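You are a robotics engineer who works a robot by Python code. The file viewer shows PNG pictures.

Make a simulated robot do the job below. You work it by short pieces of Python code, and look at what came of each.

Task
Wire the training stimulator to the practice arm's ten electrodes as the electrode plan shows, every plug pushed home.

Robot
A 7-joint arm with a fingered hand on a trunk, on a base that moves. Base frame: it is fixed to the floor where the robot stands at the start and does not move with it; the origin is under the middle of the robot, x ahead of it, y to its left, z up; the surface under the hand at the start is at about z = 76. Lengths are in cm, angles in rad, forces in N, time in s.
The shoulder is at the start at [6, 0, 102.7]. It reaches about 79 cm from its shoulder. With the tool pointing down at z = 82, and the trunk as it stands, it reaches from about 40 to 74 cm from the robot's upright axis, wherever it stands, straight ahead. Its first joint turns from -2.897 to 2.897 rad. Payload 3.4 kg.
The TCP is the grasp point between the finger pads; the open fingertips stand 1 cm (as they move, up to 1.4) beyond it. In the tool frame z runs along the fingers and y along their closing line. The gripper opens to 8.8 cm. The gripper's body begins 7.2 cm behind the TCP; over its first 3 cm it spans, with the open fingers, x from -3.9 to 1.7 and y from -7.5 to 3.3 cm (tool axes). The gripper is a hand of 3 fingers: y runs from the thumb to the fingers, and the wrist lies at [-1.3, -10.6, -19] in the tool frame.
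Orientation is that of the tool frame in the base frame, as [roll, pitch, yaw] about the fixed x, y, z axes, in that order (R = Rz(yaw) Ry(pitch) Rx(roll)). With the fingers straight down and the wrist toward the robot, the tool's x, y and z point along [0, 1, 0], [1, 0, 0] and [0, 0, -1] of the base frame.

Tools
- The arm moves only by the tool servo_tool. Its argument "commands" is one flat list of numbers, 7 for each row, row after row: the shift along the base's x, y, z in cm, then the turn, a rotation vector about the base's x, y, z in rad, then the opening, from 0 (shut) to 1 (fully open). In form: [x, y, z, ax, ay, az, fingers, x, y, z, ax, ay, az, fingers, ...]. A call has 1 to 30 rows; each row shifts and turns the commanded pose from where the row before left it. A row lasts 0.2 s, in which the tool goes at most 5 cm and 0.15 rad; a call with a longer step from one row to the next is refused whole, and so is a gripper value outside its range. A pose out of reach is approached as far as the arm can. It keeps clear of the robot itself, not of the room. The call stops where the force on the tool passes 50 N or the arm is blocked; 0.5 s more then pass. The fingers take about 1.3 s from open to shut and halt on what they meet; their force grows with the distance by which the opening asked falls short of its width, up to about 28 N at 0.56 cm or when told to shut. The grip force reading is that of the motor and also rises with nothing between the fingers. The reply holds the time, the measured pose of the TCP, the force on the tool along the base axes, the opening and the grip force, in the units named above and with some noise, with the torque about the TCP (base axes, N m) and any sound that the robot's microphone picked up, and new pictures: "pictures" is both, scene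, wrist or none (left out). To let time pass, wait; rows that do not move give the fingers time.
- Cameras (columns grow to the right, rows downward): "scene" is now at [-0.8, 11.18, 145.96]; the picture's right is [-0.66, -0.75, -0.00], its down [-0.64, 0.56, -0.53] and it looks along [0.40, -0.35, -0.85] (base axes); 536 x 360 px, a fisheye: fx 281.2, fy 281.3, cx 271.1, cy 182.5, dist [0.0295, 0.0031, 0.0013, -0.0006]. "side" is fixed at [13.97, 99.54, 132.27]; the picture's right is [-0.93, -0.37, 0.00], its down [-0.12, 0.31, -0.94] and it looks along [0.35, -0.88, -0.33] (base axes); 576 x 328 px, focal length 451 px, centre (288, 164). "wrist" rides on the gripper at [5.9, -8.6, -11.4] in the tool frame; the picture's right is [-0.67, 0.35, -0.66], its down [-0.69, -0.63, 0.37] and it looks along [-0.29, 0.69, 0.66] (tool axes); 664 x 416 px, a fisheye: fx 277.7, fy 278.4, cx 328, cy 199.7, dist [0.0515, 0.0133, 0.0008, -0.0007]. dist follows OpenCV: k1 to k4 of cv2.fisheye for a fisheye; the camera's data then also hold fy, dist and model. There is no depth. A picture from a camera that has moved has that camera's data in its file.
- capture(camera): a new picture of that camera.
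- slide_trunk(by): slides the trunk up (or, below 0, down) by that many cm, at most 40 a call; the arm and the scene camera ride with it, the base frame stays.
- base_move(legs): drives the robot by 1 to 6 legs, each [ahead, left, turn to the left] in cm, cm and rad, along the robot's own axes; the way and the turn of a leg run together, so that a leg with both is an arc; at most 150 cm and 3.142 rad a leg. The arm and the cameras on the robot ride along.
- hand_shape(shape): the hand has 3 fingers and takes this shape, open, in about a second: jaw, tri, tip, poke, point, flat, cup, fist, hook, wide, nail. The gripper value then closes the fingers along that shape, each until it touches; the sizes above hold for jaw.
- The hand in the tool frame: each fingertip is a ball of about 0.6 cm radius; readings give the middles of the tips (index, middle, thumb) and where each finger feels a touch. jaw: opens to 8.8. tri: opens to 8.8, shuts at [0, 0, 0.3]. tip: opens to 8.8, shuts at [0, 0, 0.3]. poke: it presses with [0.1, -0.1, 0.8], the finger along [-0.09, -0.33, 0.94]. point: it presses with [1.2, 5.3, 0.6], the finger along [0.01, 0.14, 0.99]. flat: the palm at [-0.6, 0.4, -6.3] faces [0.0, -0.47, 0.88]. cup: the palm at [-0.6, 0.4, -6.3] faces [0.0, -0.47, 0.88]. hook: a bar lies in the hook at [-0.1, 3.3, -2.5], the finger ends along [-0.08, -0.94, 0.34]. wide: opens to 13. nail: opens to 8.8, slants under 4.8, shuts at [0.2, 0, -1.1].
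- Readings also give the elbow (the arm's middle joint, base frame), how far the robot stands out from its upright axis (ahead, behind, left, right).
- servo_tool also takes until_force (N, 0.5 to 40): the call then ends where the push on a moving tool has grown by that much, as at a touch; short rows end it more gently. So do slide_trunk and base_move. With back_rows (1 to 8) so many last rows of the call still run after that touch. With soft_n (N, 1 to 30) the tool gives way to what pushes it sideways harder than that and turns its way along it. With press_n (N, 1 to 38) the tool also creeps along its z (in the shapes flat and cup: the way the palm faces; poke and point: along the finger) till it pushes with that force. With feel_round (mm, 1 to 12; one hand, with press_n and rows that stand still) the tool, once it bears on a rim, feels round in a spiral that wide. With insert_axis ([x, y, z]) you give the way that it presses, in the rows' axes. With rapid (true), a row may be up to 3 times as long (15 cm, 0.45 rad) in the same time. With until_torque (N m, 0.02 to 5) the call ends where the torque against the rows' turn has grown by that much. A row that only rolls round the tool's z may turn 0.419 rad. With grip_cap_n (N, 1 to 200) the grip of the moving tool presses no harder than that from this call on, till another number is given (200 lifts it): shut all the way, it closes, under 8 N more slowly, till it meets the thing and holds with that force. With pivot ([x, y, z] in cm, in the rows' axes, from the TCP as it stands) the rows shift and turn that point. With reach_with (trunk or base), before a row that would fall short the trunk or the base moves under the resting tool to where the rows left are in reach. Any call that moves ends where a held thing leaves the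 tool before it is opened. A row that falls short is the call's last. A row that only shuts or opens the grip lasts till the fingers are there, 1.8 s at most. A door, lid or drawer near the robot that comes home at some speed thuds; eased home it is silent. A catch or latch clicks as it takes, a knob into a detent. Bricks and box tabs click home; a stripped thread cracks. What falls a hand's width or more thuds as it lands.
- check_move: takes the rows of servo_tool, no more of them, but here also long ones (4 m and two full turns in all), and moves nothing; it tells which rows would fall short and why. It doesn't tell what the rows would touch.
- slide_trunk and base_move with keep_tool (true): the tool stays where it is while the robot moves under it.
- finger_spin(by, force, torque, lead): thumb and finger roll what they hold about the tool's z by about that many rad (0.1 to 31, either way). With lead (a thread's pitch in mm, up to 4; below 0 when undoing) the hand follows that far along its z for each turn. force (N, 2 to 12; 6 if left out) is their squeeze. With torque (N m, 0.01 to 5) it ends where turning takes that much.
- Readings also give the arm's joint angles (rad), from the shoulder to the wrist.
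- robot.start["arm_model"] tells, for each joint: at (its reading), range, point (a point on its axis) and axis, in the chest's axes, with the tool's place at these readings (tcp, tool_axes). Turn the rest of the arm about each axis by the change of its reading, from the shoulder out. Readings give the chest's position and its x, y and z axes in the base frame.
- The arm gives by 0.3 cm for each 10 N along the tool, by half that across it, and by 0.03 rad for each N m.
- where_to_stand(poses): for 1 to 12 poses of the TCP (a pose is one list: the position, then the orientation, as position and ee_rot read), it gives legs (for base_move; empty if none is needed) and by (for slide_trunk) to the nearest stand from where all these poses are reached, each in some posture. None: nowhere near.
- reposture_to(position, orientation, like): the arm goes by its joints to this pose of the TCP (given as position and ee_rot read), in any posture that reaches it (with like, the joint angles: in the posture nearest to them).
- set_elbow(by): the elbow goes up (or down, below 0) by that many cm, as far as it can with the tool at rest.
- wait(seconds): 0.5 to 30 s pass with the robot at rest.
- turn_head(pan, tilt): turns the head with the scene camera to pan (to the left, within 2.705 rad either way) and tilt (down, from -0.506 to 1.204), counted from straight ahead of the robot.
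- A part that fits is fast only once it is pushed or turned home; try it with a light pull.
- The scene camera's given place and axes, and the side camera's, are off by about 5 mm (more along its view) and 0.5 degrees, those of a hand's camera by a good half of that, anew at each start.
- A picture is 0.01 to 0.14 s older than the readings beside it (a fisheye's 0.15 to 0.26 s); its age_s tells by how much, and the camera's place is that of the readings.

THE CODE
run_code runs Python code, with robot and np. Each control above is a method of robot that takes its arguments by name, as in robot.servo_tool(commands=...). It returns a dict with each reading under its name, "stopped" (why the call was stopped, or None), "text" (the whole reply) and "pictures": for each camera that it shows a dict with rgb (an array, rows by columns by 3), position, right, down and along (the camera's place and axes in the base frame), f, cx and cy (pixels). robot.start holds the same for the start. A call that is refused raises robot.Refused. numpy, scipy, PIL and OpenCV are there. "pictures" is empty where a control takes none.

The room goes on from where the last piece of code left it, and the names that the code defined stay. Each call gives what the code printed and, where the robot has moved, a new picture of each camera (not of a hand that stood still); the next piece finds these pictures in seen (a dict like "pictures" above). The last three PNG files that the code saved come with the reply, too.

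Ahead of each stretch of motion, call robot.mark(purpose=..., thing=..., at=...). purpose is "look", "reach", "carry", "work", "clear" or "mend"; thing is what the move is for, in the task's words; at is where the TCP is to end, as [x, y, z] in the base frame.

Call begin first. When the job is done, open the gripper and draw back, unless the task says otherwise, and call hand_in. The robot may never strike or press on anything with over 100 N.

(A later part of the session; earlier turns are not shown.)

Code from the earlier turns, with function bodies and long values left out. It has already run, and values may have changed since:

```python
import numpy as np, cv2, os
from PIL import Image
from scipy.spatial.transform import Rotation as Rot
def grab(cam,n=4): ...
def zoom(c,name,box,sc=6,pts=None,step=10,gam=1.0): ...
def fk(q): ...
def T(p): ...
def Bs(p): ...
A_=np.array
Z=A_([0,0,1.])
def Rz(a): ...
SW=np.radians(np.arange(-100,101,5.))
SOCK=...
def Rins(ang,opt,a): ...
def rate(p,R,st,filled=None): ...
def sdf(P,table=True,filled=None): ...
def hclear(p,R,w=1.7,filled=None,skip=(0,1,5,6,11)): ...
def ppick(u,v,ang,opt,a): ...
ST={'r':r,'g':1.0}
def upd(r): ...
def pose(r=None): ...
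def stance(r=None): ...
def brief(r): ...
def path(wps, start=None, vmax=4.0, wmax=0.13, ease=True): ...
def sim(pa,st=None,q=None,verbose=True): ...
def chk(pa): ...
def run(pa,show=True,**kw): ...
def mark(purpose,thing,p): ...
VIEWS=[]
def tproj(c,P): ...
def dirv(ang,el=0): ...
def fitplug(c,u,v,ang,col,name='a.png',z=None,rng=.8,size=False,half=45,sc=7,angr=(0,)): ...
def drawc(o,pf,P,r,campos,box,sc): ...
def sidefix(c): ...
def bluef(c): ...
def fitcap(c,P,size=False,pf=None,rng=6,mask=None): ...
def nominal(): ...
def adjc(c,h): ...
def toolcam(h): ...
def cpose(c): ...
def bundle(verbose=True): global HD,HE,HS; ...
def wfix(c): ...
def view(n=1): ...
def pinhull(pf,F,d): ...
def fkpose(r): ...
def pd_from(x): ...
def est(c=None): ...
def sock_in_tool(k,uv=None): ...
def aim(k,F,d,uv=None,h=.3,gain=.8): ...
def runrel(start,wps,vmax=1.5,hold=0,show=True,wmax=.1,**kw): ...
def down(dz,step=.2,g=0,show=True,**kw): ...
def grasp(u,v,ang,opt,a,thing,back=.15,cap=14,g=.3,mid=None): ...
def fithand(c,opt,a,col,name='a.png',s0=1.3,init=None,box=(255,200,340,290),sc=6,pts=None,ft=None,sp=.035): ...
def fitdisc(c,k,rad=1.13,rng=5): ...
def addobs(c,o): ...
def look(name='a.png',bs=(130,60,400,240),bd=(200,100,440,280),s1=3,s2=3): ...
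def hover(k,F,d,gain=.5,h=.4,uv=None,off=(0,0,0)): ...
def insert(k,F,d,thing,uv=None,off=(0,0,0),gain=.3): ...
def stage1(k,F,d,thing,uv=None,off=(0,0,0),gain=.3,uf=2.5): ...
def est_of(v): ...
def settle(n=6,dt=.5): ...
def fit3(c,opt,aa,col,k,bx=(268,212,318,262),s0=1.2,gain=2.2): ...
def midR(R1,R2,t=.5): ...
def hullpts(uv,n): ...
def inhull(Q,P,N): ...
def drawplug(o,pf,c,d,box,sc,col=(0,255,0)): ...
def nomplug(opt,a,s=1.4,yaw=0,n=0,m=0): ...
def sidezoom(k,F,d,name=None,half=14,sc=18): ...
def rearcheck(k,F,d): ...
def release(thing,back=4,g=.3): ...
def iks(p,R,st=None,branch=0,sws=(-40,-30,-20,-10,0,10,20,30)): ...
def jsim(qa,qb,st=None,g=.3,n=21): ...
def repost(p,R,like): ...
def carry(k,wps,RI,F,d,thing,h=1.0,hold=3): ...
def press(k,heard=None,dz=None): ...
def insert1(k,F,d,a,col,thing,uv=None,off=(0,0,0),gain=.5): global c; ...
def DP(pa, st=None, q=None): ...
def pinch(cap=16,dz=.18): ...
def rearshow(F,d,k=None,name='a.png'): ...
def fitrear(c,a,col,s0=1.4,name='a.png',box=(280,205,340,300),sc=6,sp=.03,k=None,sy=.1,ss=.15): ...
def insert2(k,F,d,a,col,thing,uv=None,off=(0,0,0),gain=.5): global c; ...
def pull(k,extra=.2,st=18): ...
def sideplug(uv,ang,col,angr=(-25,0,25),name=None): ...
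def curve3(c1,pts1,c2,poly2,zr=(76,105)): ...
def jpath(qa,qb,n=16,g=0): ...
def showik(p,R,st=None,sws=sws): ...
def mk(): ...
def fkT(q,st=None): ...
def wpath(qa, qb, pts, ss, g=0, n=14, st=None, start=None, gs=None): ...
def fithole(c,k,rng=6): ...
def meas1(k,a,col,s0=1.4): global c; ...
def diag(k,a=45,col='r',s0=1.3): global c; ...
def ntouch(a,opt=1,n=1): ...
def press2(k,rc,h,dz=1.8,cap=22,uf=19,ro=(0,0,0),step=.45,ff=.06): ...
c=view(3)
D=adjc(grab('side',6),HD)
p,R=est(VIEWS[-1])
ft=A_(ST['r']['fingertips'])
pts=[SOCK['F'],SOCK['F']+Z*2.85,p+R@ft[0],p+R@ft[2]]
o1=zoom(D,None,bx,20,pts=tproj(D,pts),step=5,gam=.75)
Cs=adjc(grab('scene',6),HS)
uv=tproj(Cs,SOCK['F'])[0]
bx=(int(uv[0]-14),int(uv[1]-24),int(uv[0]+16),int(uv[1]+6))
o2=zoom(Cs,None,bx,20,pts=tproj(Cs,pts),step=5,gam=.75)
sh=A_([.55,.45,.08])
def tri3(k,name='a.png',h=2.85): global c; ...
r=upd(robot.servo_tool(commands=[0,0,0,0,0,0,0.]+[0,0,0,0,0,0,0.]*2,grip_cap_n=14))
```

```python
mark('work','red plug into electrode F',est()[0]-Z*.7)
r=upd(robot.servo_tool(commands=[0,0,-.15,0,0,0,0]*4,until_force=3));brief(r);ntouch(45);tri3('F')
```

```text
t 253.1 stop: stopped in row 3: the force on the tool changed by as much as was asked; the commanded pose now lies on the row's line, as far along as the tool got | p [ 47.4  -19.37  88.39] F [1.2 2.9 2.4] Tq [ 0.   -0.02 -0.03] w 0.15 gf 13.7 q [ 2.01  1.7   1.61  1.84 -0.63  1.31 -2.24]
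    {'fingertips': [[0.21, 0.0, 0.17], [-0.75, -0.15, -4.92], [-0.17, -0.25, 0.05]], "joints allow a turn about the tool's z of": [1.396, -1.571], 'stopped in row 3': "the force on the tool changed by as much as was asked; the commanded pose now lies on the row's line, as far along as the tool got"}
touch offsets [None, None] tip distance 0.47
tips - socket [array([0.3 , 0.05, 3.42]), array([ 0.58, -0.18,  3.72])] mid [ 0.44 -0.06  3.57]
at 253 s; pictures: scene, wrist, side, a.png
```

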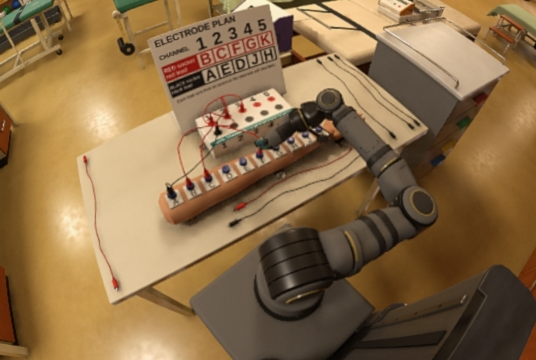

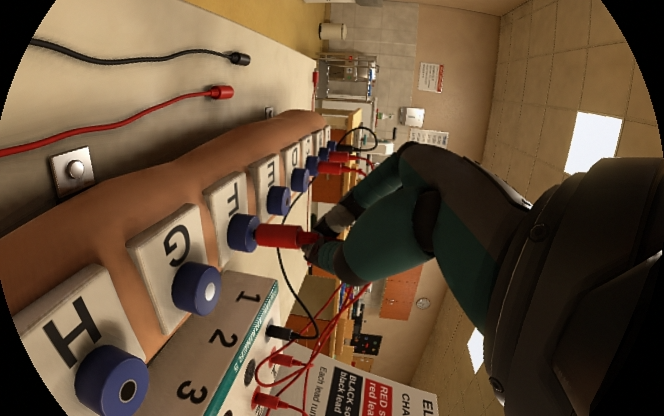

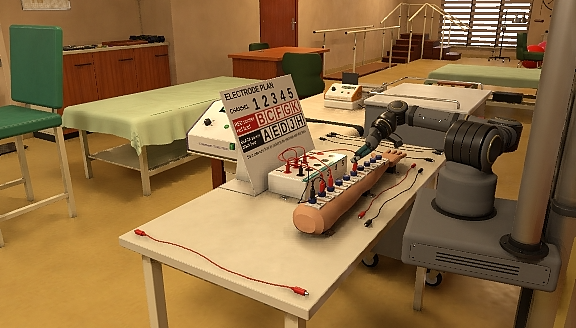

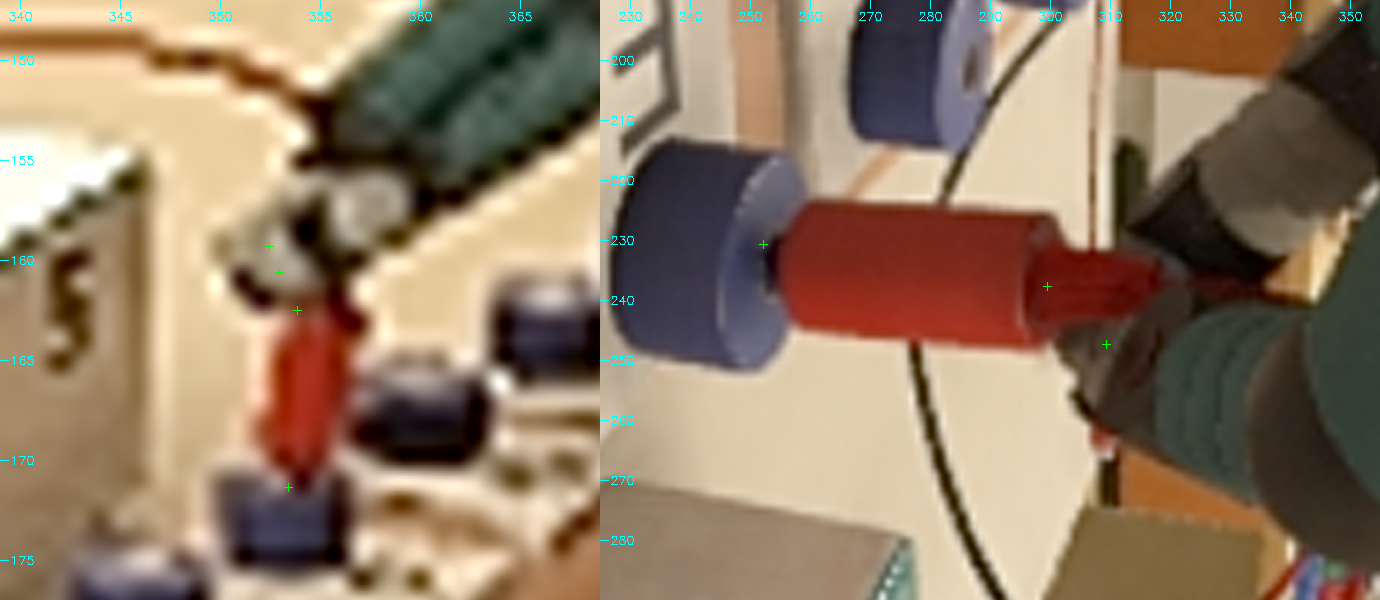

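```python
p,R=est(VIEWS[-1]);R2=Rot.from_rotvec(dirv(20)*np.radians(10)).as_matrix()@Rins(20,1,45)
G=A_([0.05,-.05,.27]);St=SOCK['F']+A_([0,-.03,0]);p2=St+Z*2.3-dirv(20)*.22-R2@G;print(p2-p)
mark('mend','red plug in electrode F',p2)
r=upd(robot.servo_tool(commands=[0,0,0,0,0,0,.28]));ST['g']=.28
r=runrel((p,R2),[(p2,R2,.28)],vmax=.7,hold=3);tri3('F',h=2.3)
```

```text
[-0.704 -0.163 -1.151]
t 255.8 stop: None | p [ 46.61 -19.53  87.05] F [ 0.4 -0.5  0.3] Tq [ 0.03 -0.02 -0.02] w 2.41 gf 0.1 q [ 2.04  1.72  1.58  1.86 -0.65  1.31 -2.27]
    {'mean force': [0.03, 0.09, -0.15], 'fingertips': [[-0.02, 1.74, 0.4], [-0.61, -0.32, -3.94], [0.06, -2.01, 0.26]], "joints allow a turn about the tool's z of": [1.222, -1.571]}
tips - socket [array([-0.76,  1.52,  2.4 ]), array([ 0.37, -2.01,  1.8 ])] mid [-0.19 -0.25  2.1 ]
at 256 s; pictures: scene, wrist, side, a.png
```

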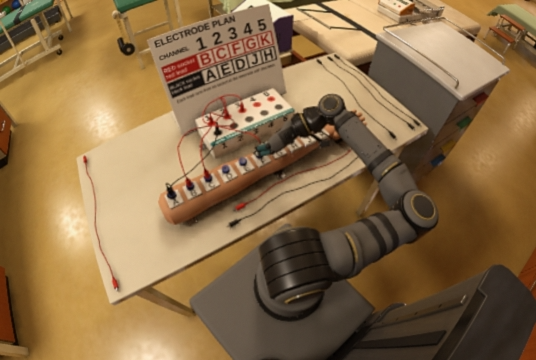

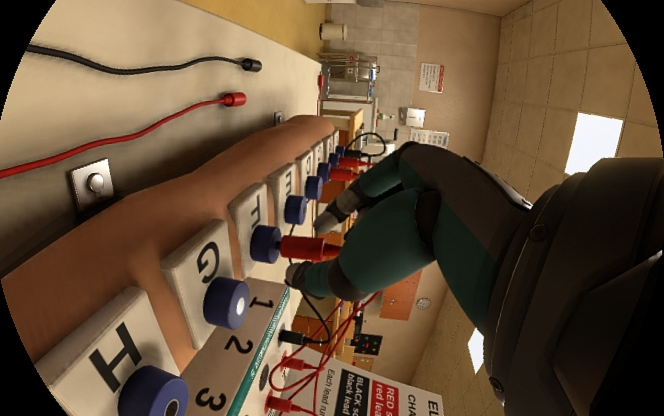

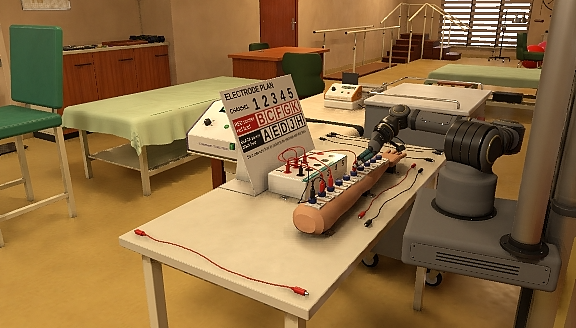

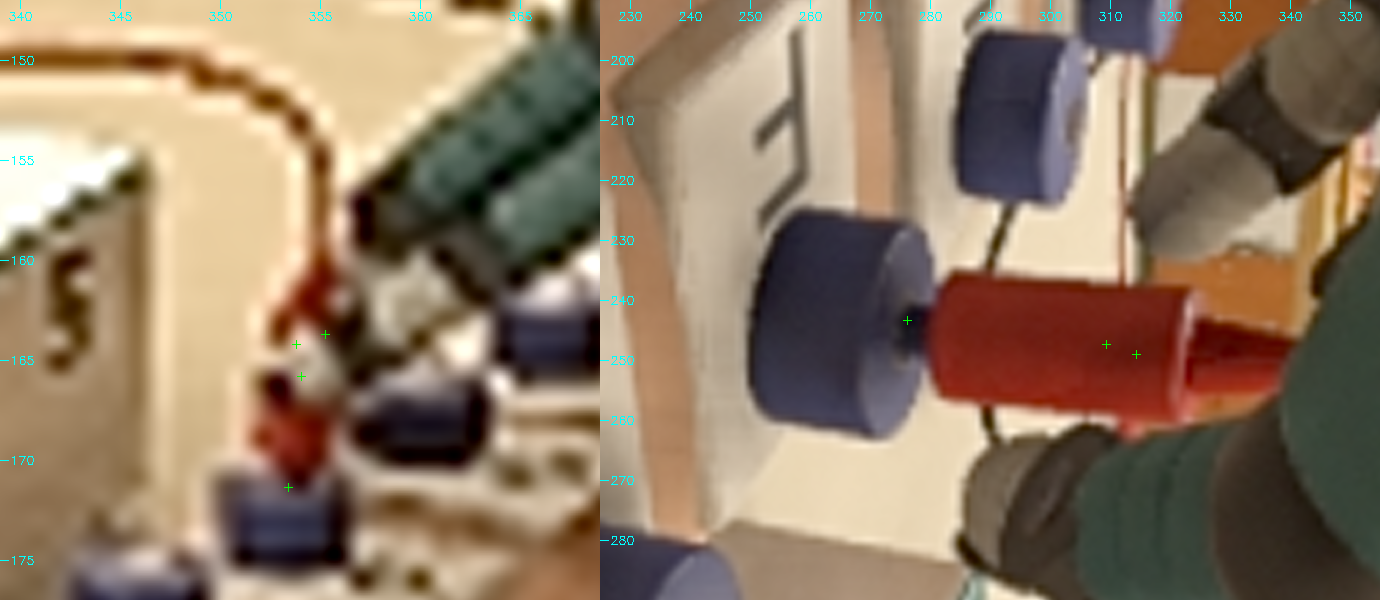

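```python
mark('work','red plug into electrode F',est()[0]-Z*.5)
r=upd(robot.servo_tool(commands=[0,0,.15,0,0,0,.28]+[0,0,0,0,0,0,0.]+[0,0,0,0,0,0,0.]*2,grip_cap_n=20));ST['g']=0;brief(r);ntouch(45)
F2,d2,S=diag('F',45,'r',1.8);tri3('F',h=2.3)
```

```text
t 257.9 stop: None | p [ 46.63 -19.6   87.13] F [-1.  -1.3 -0.2] Tq [-0.02  0.02  0.02] w 0.94 gf 8.7 q [ 2.04  1.72  1.58  1.86 -0.64  1.31 -2.27]
    {'mean force': [0.04, -0.71, -0.19], 'fingertips': [[0.09, 0.83, 0.32], [-0.74, -0.29, -4.69], [-0.13, -0.82, 0.17]], 'touch': [[-0.04, 0.58, 0.26], None, [-0.15, -0.48, 0.31]], "joints allow a turn about the tool's z of": [1.222, -1.571]}
touch offsets [-0.05, -0.11] tip distance 1.67
inhand pitch 45.0 yaw 21.5 s 2.02 n -0.21 m -0.06 tip [1.8  1.06 2.36] score 23
dir world [-0.183  0.488 -0.854] front [-0.43  0.86  0.6 ] tip [-0.61  1.32 -0.21]
pinch mid - S [-0.27 -0.17  2.35] index [-0.58  0.6   2.37] thumb [ 0.04 -0.95  2.34]
tips - socket [array([-0.58,  0.6 ,  2.37]), array([ 0.04, -0.95,  2.34])] mid [-0.27 -0.17  2.35]
at 258 s; pictures: scene, wrist, side, b.png, a.png
```

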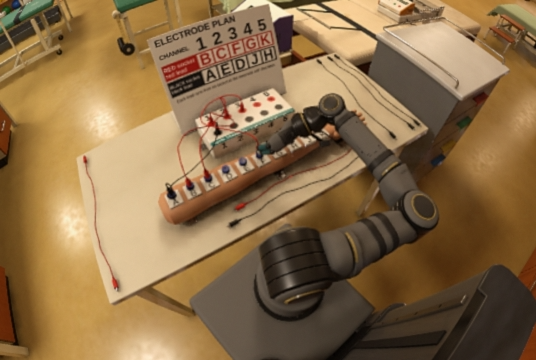

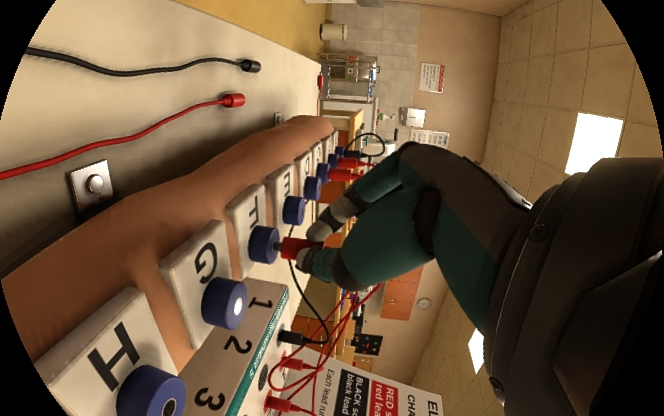

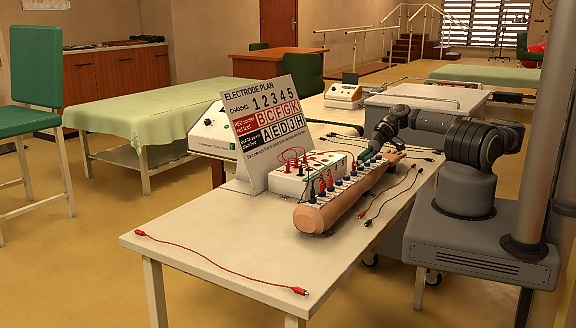

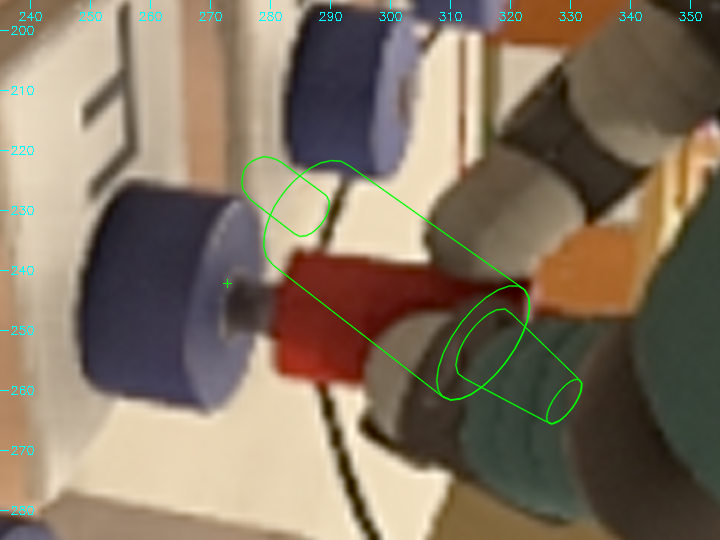

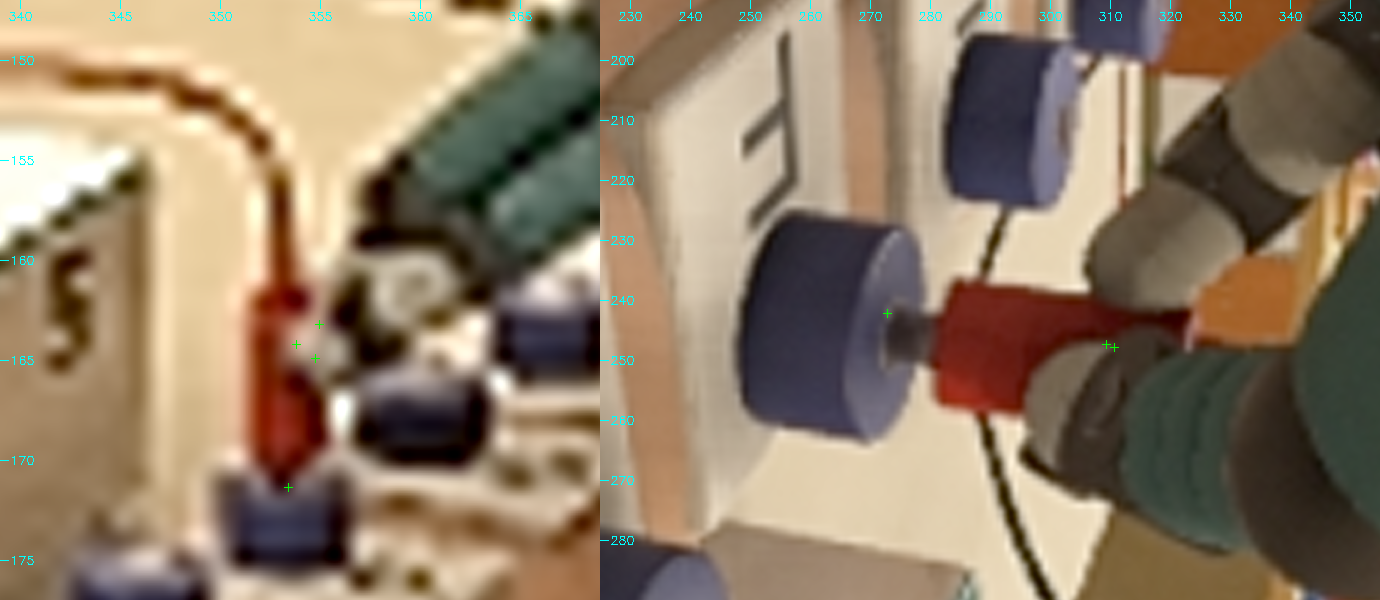

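```python
p,R=est(VIEWS[-1])
for hh in (20,0,40):
    R3=Rins(hh,1,88);p3=SOCK['F']+A_([0,-.03,2.25])-R3@A_([-.1,0,.3]);pa=path([(p+Z*.6,midR(R,R3,.4),.5),(p3,R3,.35)]);print(hh,hclear(p3-Z,R3));sim(pa);chk(pa)
```

```text
20 (np.float64(1.5), 5)
  n=7 margin 0.44 dq 0.12 hand 2.4 (row 0) forearm 13.1 wristR 40 sw 62..92 qend [ 1.56  1.14  1.32  1.61 -0.5   1.49 -1.93]
  check: every row is in reach
0 (np.float64(1.3), 5)
  n=7 margin 0.44 dq 0.12 hand 2.3 (row 6) forearm 13.1 wristR 40 sw 62..92 qend [ 1.7   1.12  1.36  1.75 -0.47  1.27 -1.67]
  check: every row is in reach
40 (np.float64(1.6), 0)
  n=8 margin 0.33 dq 0.11 hand 2.4 (row 0) forearm 13.0 wristR 40 sw 62..92 qend [ 1.42  1.16  1.29  1.51 -0.57  1.68 -2.17]
  check: every row is in reach
at 258 s; pictures: scene, wrist, side
```

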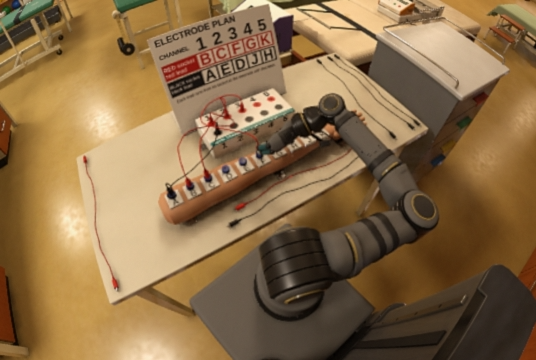

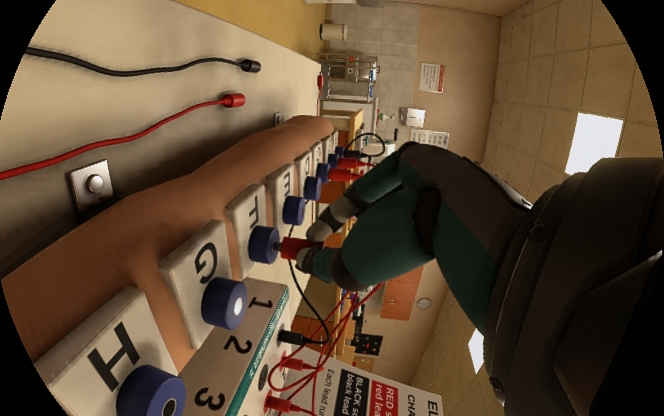

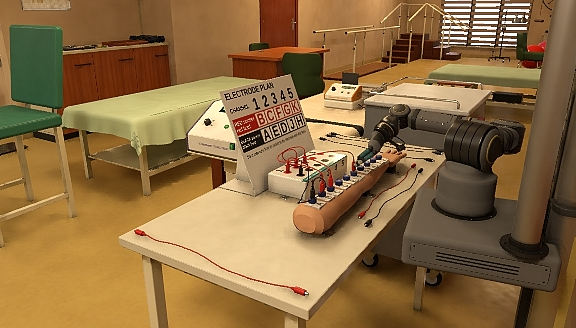

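```python
R3=Rins(20,1,88);p3=SOCK['F']+A_([0,-.03,2.25])-R3@A_([-.1,0,.3])
mark('mend','red plug in electrode F',p3)
r=upd(robot.hand_shape(shape='tri'));ST['g']=1;brief(r)
pa=path([(p+Z*.5,midR(R,R3,.4),.8),(p3,R3,.36)]);pa+=pa[-1:]*3;r=run(pa);tri3('F',h=2.25)
```

```text
t 258.8 stop: None | p [ 46.61 -19.55  87.17] F [ 0.  -0.2  0.1] Tq [-0.01 -0.    0.  ] w 7.93 gf 0.1 q [ 2.04  1.72  1.58  1.86 -0.64  1.31 -2.27]
    {'fingertips': [[0.58, 4.73, 0.26], [-0.69, 4.1, 0.4], [0.06, -4.59, 0.26]]}
t 261.4 stop: None | p [ 46.92 -19.43  87.42] F [0.  0.4 0.5] Tq [-0.01  0.05 -0.01] w 3.06 gf 0.0 q [ 1.58  1.31  1.48  1.6  -0.68  1.58 -1.79]
    {'mean force': [0.19, 0.18, -0.25], 'fingertips': [[0.67, 2.13, 0.39], [-0.72, 2.12, 0.34], [-0.03, -2.3, 0.28]], "joints allow a turn about the tool's z of": [5.411, -1.571]}
tips - socket [array([-1.47,  1.7 ,  2.3 ]), array([ 0.69, -2.23,  2.46])] mid [-0.39 -0.27  2.38]
at 261 s; pictures: scene, wrist, side, a.png
```

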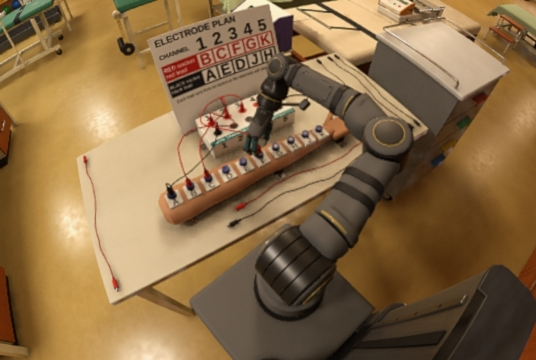

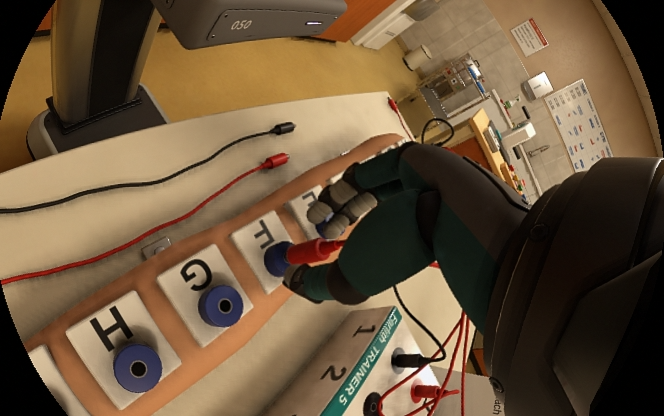

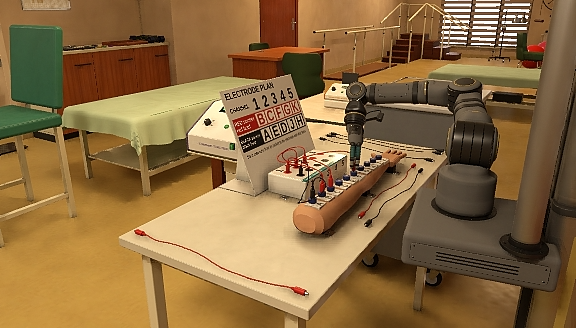

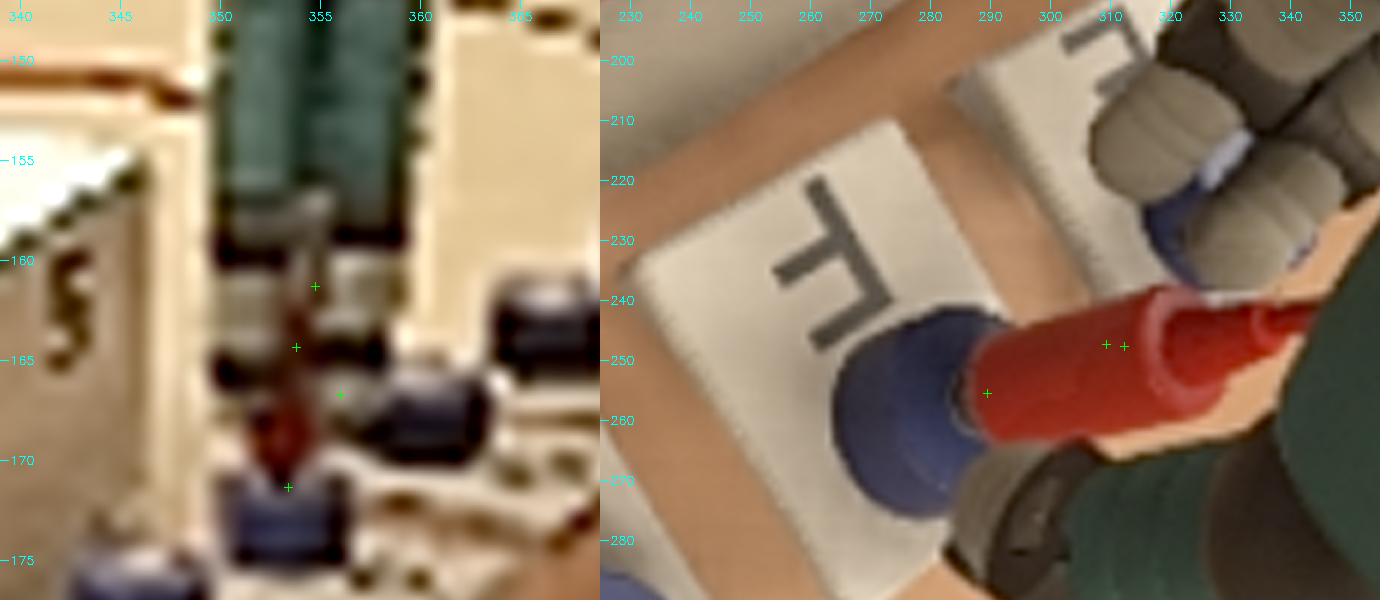

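```python
mark('work','red plug into electrode F',est()[0]-Z*.6)
r=upd(robot.servo_tool(commands=[0,0,0,0,0,0,0.]+[0,0,0,0,0,0,0.]*3,grip_cap_n=24));ST['g']=0;brief(r);tri3('F',h=2.25)
```

```text
t 263.6 stop: None | p [ 46.91 -19.44  87.39] F [-0.1 -0.3 -0.7] Tq [ 0.01  0.   -0.01] w 0.37 gf 17.3 q [ 1.58  1.31  1.48  1.6  -0.68  1.58 -1.79]
    {'mean force': [-0.35, 0.08, 0.14], 'fingertips': [[0.65, -0.06, 0.03], [-0.62, 1.11, 0.4], [0.0, -0.73, 0.19]], 'touch': [None, [-0.48, 0.8, 0.35], [0.19, -0.31, 0.18]], "joints allow a turn about the tool's z of": [5.411, -1.571]}
tips - socket [array([-0.74, -0.39,  2.65]), array([ 0.1 , -0.8 ,  2.51])] mid [-0.32 -0.6   2.58]
at 264 s; pictures: scene, wrist, side, a.png
```

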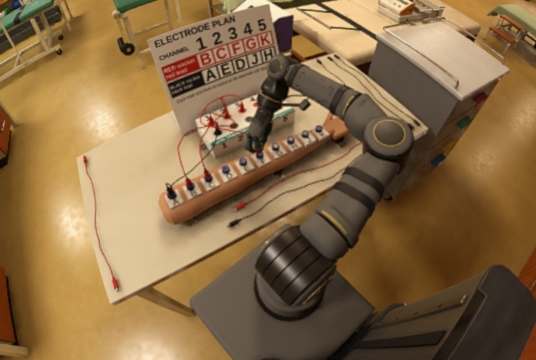

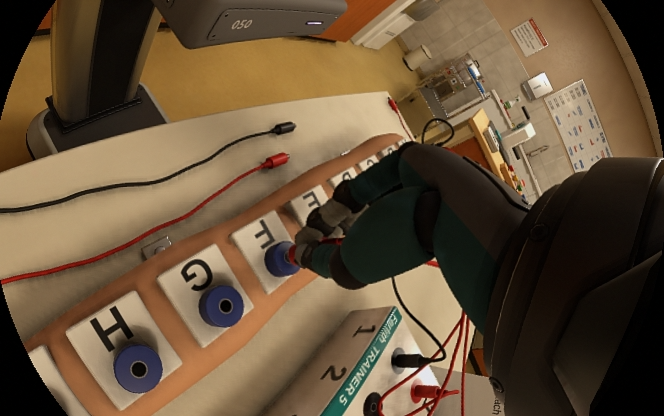

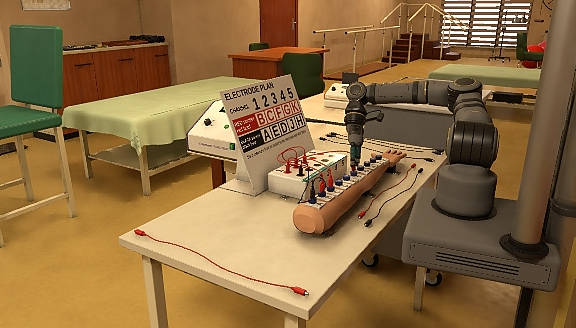

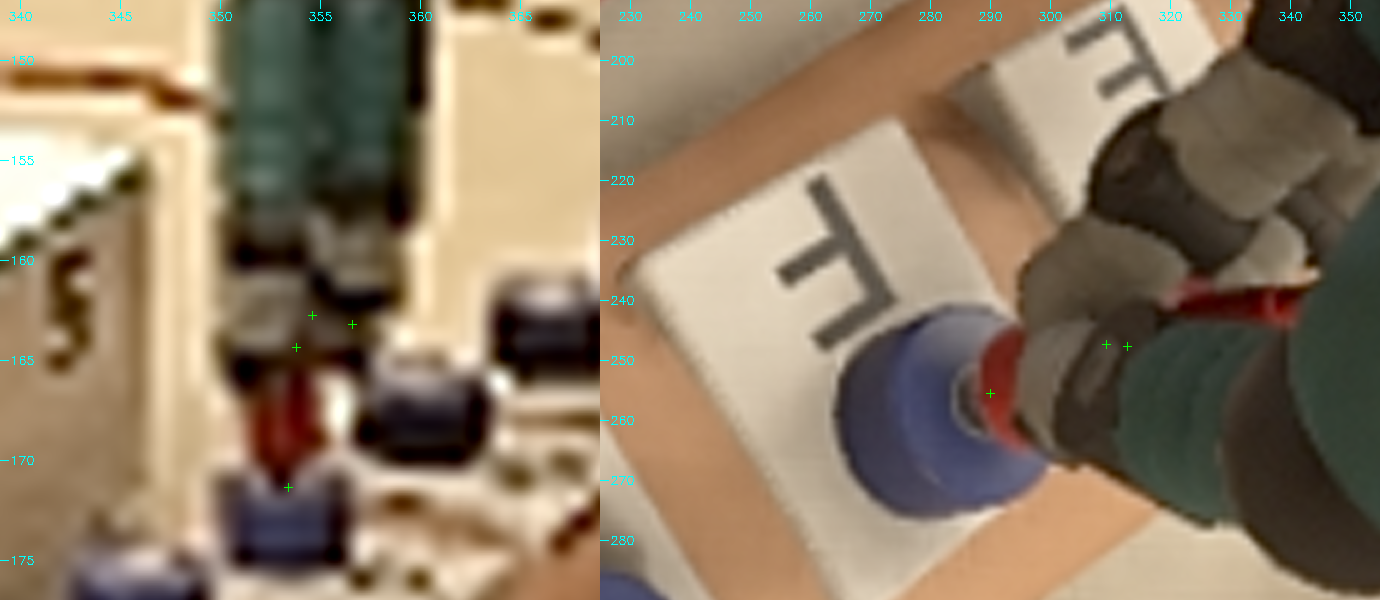

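```python
sh=Bs(A_([-.16,-.24,0]));r=upd(robot.servo_tool(commands=(list(sh/2)+[0,0,0,0])*2+[0,0,0,0,0,0,0]*3));brief(r);tri3('F',h=2.25)
```

```text
t 264.6 stop: None | p [ 46.81 -19.59  87.31] F [0.9 1.4 0. ] Tq [ 0.01 -0.04 -0.02] w 0.37 gf 17.3 q [ 1.59  1.31  1.48  1.6  -0.68  1.58 -1.8 ]
    {'mean force': [0.5, 1.15, 0.08], 'fingertips': [[0.65, -0.06, 0.03], [-0.62, 1.11, 0.4], [0.0, -0.73, 0.19]], 'touch': [None, [-0.5, 0.8, 0.23], [0.1, -0.35, 0.23]], "joints allow a turn about the tool's z of": [5.411, -1.571]}
tips - socket [array([-0.83, -0.47,  2.61]), array([ 0.02, -0.87,  2.47])] mid [-0.41 -0.67  2.54]
at 265 s; pictures: scene, wrist, side, a.png
```

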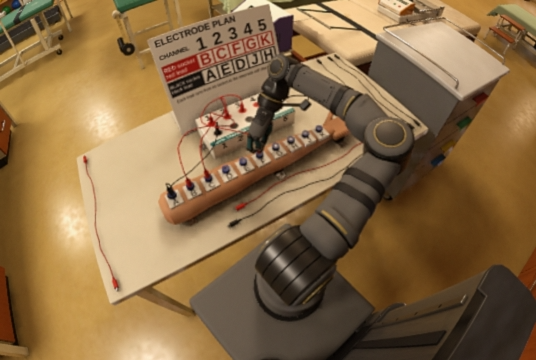

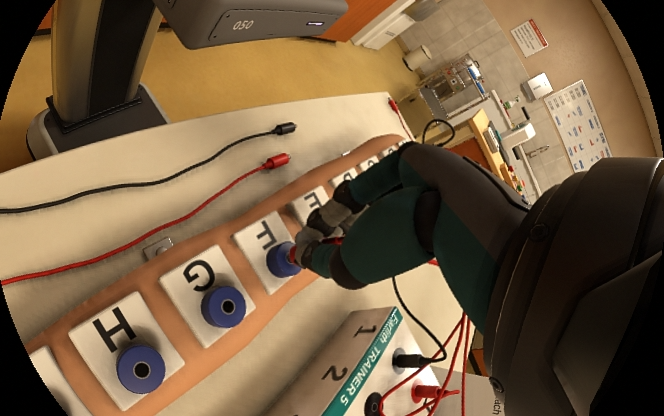

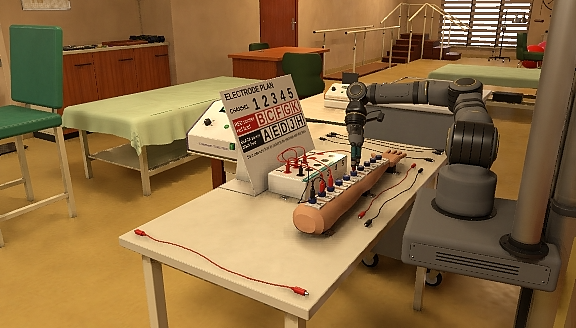

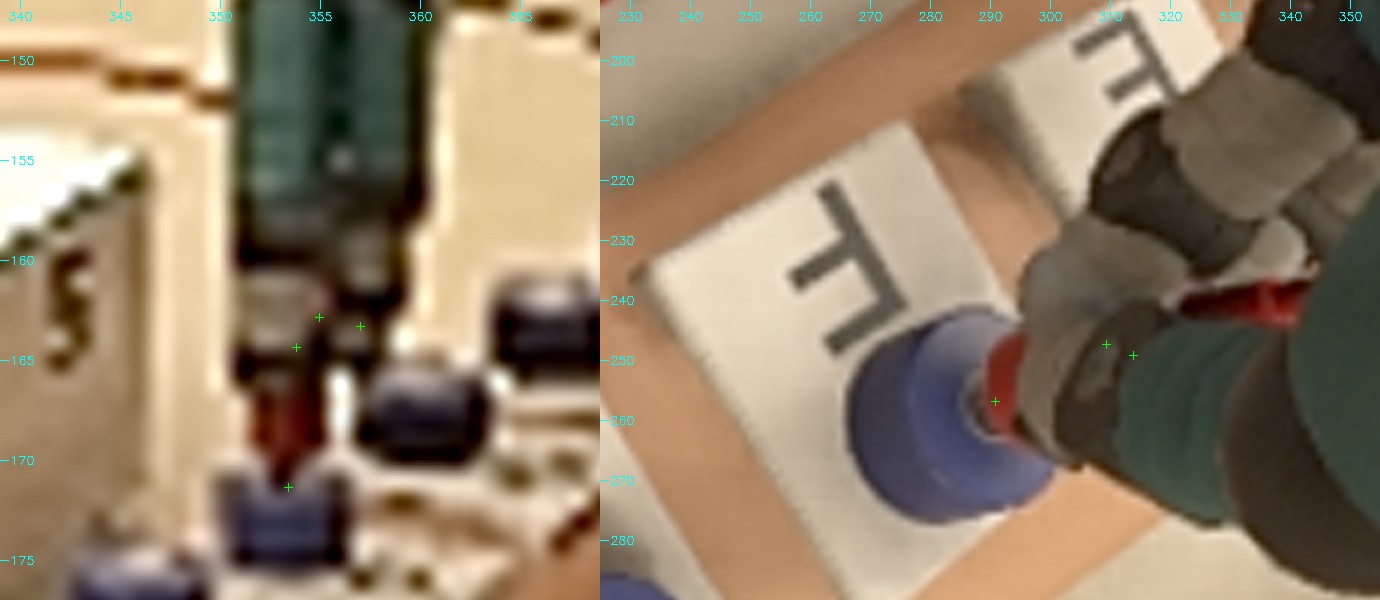

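```python
ST['z0']=est()[0][2]+.42
ok=press2('F',(-.04,-.06,0),-70,dz=1.9,cap=26,uf=20,step=.3,ff=.06);brief(ST['r']);tri3('F',h=2.25)
```

```text
press2 moved 0.79 F [2.3 0.8 2.9] heard snap gf 26.3 stopped
pull n=3 depth 0.56 F [ 0.1  1.  -1.7] mean [0.93, 0.96, -1.94] None
HOLDS
t 269.8 stop: None | p [ 46.73 -19.79  87.17] F [ 0.1  1.  -1.7] Tq [ 0.03  0.01 -0.01] w 0.0 gf 25.9 q [ 1.59  1.3   1.47  1.61 -0.67  1.57 -1.8 ]
    {'mean force': [0.93, 0.96, -1.94], 'fingertips': [[0.62, -0.22, 0.21], [-0.62, 1.08, 0.37], [-0.02, -0.6, 0.19]], 'touch': [None, [-0.48, 0.9, 0.42], [0.08, -0.36, 0.2]], "joints allow a turn about the tool's z of": [5.411, -1.571]}
tips - socket [array([-0.83, -0.82,  2.25]), array([-0.1 , -0.96,  2.3 ])] mid [-0.47 -0.89  2.27]
at 270 s; pictures: scene, wrist, side, a.png
```

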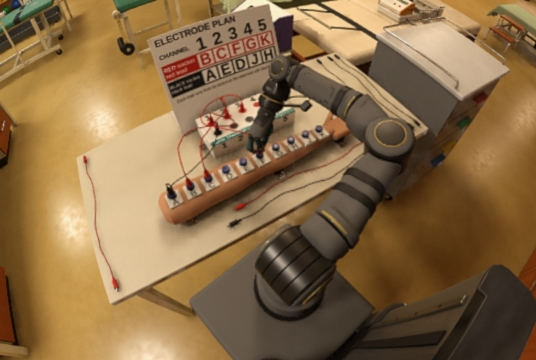

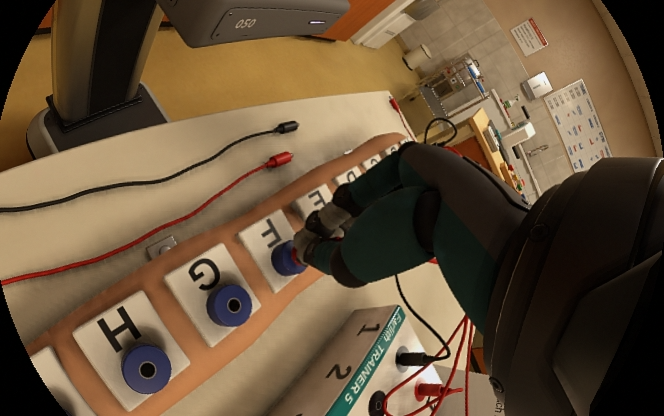

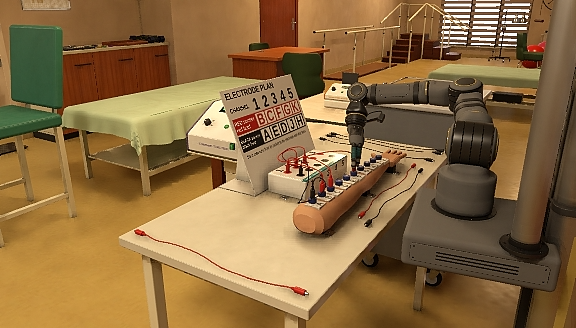

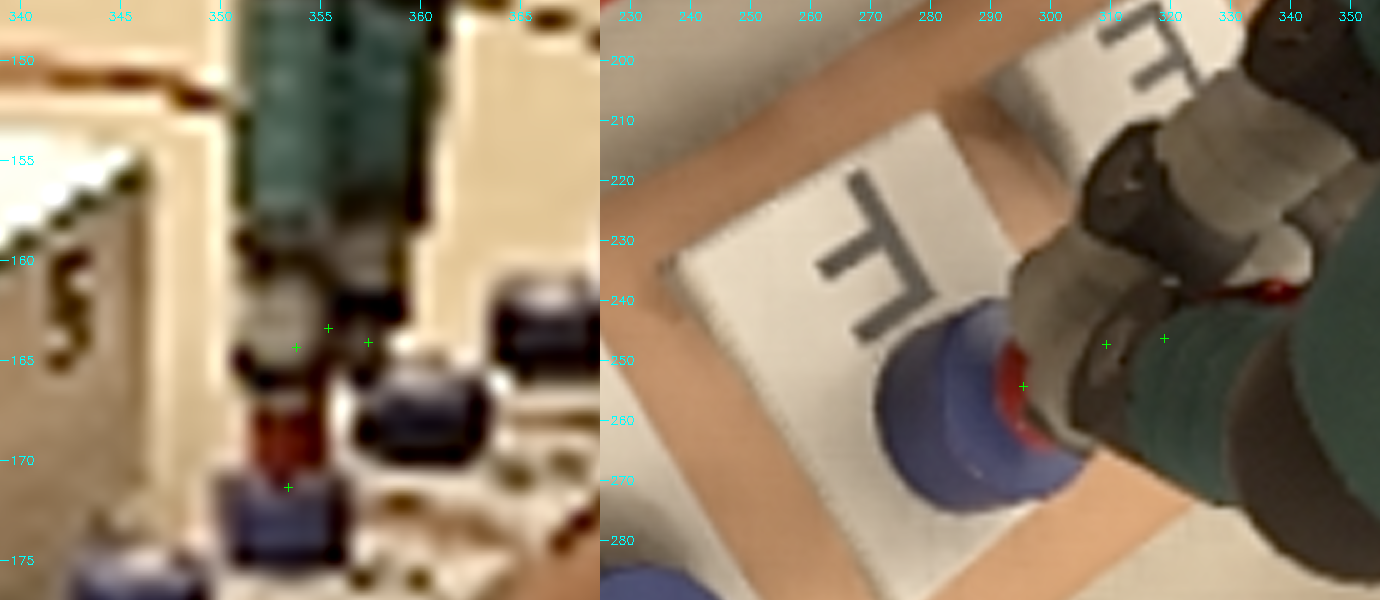

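```python
p,R=pose();mark('clear','red plug in electrode F',p+Z*9)
r=upd(robot.servo_tool(commands=[0,0,0,0,0,0,.4]));ST['g']=.4
pP,RP=ppick(35.95,31.8,180,1,45);pH=pP+Z*4.5-dirv(180)*4
r=run(path([(p+Z*4,R,.4),(p+A_([-1,2,11]),midR(R,RP,.15),.5)]))
r=upd(robot.hand_shape(shape='tip'));ST['g']=1;brief(r)
p,R=pose()
pa=path([(A_([44,5,99.]),midR(R,RP,.6),.6),(pH+Z*6,RP,.3),(pH,RP,.3)]);pa+=pa[-1:]*3
q=sim(pa);t=chk(pa)
c=view(2);uv=tproj(c,SOCK['F'])[0];Image.fromarray(zoom(c,None,(int(uv[0])-60,int(uv[1])-50,int(uv[0])+60,int(uv[1])+50),6,gam=.7)).save('b.png');look(bs=(150,70,380,250),bd=(250,120,440,250),s1=4,s2=5)
```

```text
t 272.6 stop: None | p [ 45.75 -17.83  98.21] F [ 0.7 -0.1  0.5] Tq [-0.01 -0.01 -0.01] w 4.19 gf 0.0 q [ 1.54  1.12  1.6   1.5  -0.47  1.78 -1.6 ]
    {'fingertips': [[0.7, 2.72, 0.25], [-0.78, 2.8, 0.4], [0.04, -2.79, 0.34]], "joints allow a turn about the tool's z of": [5.061, -1.047]}
t 273.5 stop: None | p [ 45.71 -17.84  98.25] F [ 0.5 -0.3  0. ] Tq [-0.    0.02  0.04] w 7.99 gf 0.1 q [ 1.54  1.12  1.6   1.5  -0.47  1.78 -1.6 ]
    {'fingertips': [[0.0, 4.55, 0.25], [-0.69, -0.28, -3.46], [0.0, -4.99, 0.18]]}
  n=20 margin 0.26 dq 0.15 hand 5.7 (row 16) forearm 5.3 wristR 42 sw 52..68 qend [ 0.11  1.32  0.93  1.21  0.05  1.06 -0.8 ]
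  check: every row is in reach
at 274 s; pictures: scene, wrist, side, b.png, a.png
```

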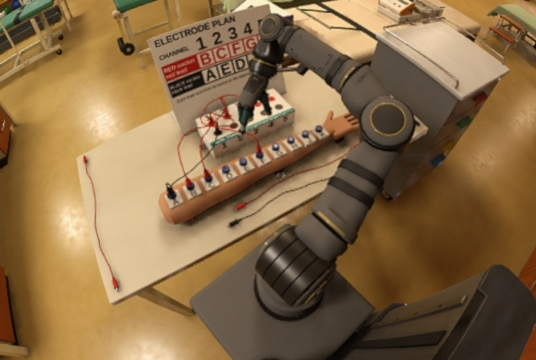

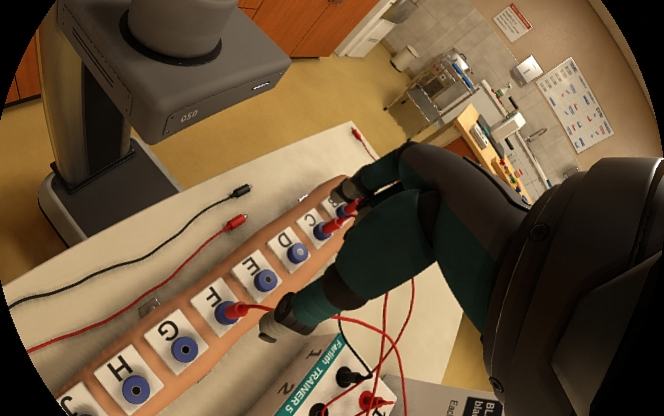

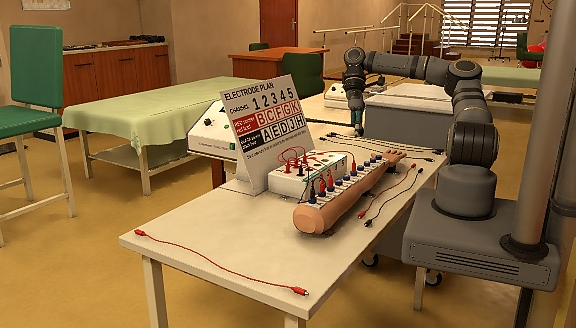

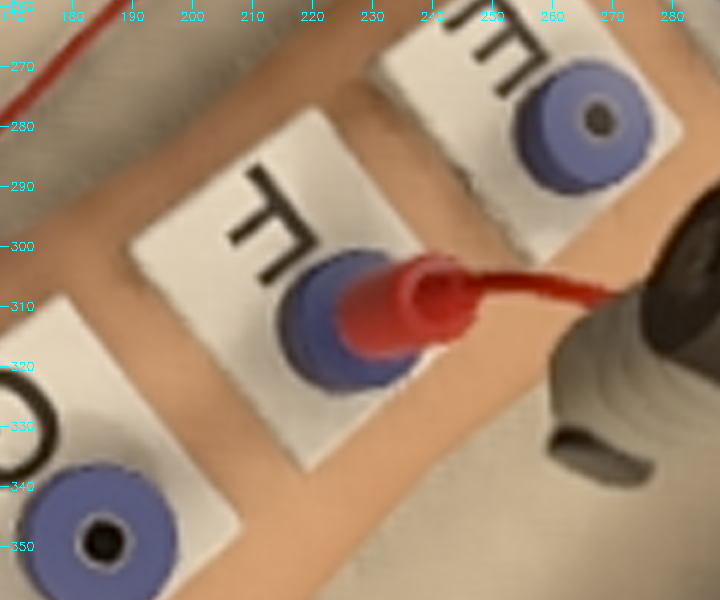

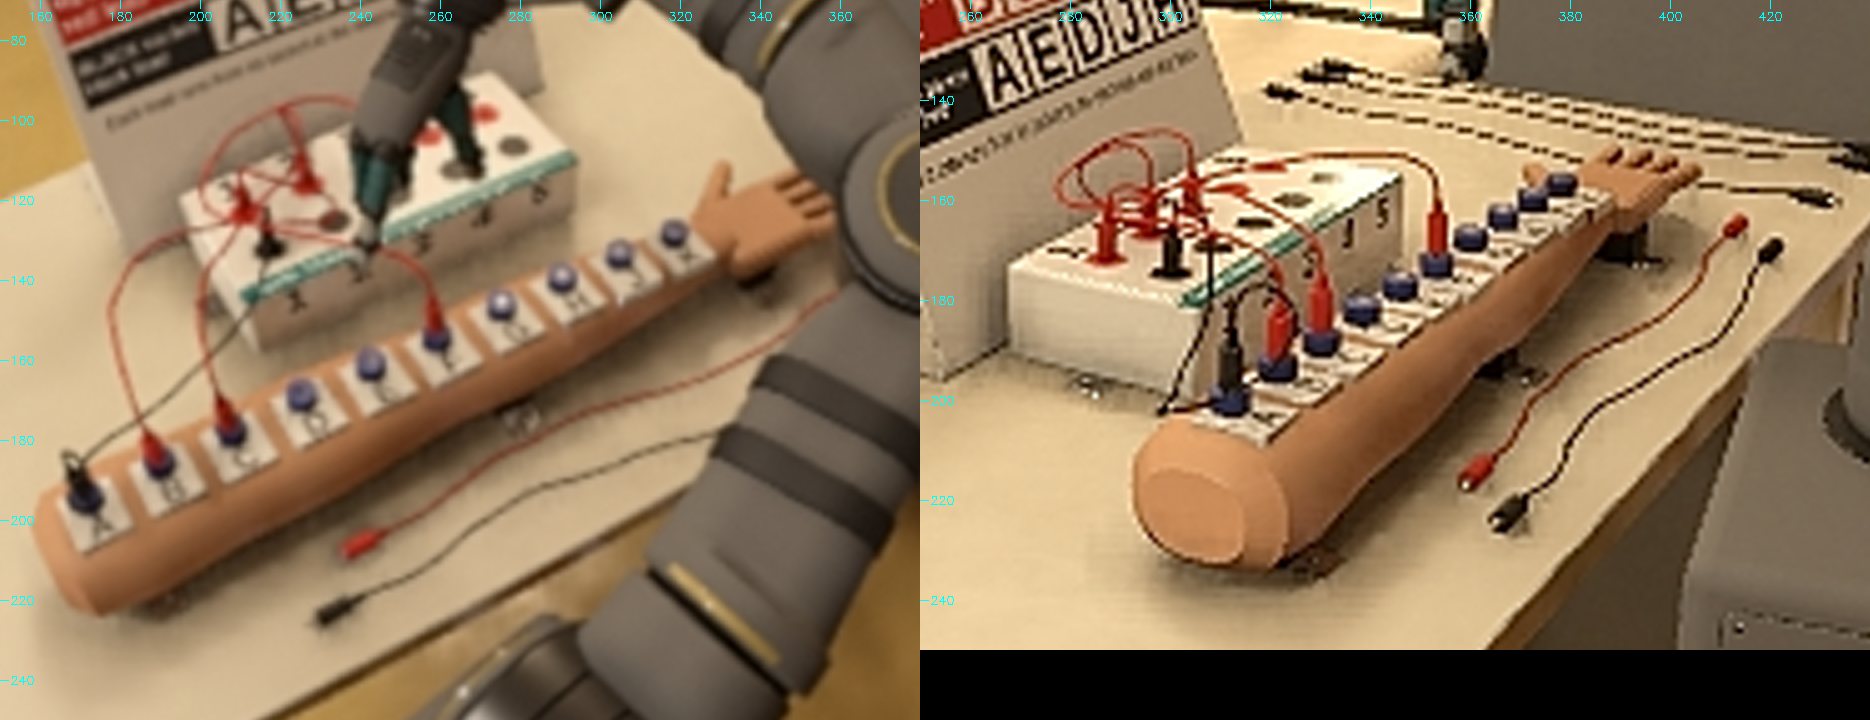

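```python
o=rate(pP,RP,stance(),None);print({int(round(np.degrees(s))):round(float(x),1) for s,x in zip(SW,o[2]) if s>=0})
Q=iks(pP,RP,sws=(30,45,60,70));st=stance();Rb=Rz(np.radians(st[2]))[0]
for q in Q[0]:
    _,_,ps,_=fk(q);print(q.round(2),(Rb@ps[3]+A_([st[0],st[1],st[3]])).round(1),(Rb@ps[5]+A_([st[0],st[1],st[3]])).round(1))
print(T(ST['r']['elbow']))
```

```text
{0: 7.0, 5: 6.7, 10: 6.5, 15: 6.2, 20: 5.9, 25: 5.6, 30: 5.3, 35: 5.0, 40: 4.4, 45: 3.8, 50: 3.2, 55: 2.6, 60: 2.0, 65: 1.3, 70: 0.7, 75: 0.1, 80: -0.4, 85: -1.0, 90: -1.5, 95: -1.9, 100: -2.2}
[-0.08  1.18  0.55  1.37  0.54  0.97 -1.13] [ 36.6   1.5 109.4] [50.5 21.2 89.4]
[ 0.06  1.29  0.79  1.37  0.23  0.91 -0.96] [ 38.   -1.4 107. ] [50.5 21.2 89.4]
[ 0.18  1.43  1.    1.37 -0.11  0.9  -0.77] [ 38.7  -3.9 104. ] [50.5 21.2 89.4]
[ 0.23  1.54  1.14  1.37 -0.33  0.92 -0.64] [ 38.9  -5.1 101.7] [50.5 21.2 89.4]
[ 20.617 -28.737 113.52 ]
at 274 s; pictures: none, as the robot has not moved
```

```python
mark('reach','red lead for channel 4',pP);r=run(pa);print('elbow',T(r['elbow']).round(1))
c=view(2);pl=fitplug(c,35.95,31.8,181,'r')
def foreclear(q=None):
    q=A_(ST['r']['joint angles']) if q is None else q;st=stance();Rb=Rz(np.radians(st[2]))[0];o=A_([st[0],st[1],st[3]]);_,_,ps,_=fk(q);tt=np.linspace(0,1,9)[:,None];fa=(ps[3]*(1-tt)+ps[5]*tt)@Rb.T+o
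    return round((sdf(fa)-np.linspace(6.5,4.5,9)).min(),1)
print(foreclear());sim(path([(pP,RP,.3)]))
```

```text
t 278.9 stop: None | p [40.19 31.84 81.31] F [ 0.2 -0.1  0. ] Tq [ 0.   -0.01 -0.01] w 2.74 gf 0.1 q [ 0.18  1.44  1.12  1.21 -0.21  1.08 -0.66]
    {'mean force': [-0.07, -0.1, -0.37], 'fingertips': [[0.08, 1.86, 0.35], [-0.74, -0.33, -3.95], [0.02, -2.0, 0.19]], "joints allow a turn about the tool's z of": [2.269, -0.698]}
elbow [ 38.8  -4.  104.4]
plug [36.05 31.7 ] ang 179.7 [] score 0.59
3.7
  n=2 margin 0.59 dq 0.10 hand 1.2 (row 1) forearm 1.5 wristR 47 sw 64..64 qend [ 0.21  1.47  1.06  1.38 -0.2   0.9  -0.72]
at 279 s; pictures: scene, wrist, side, a.png
```

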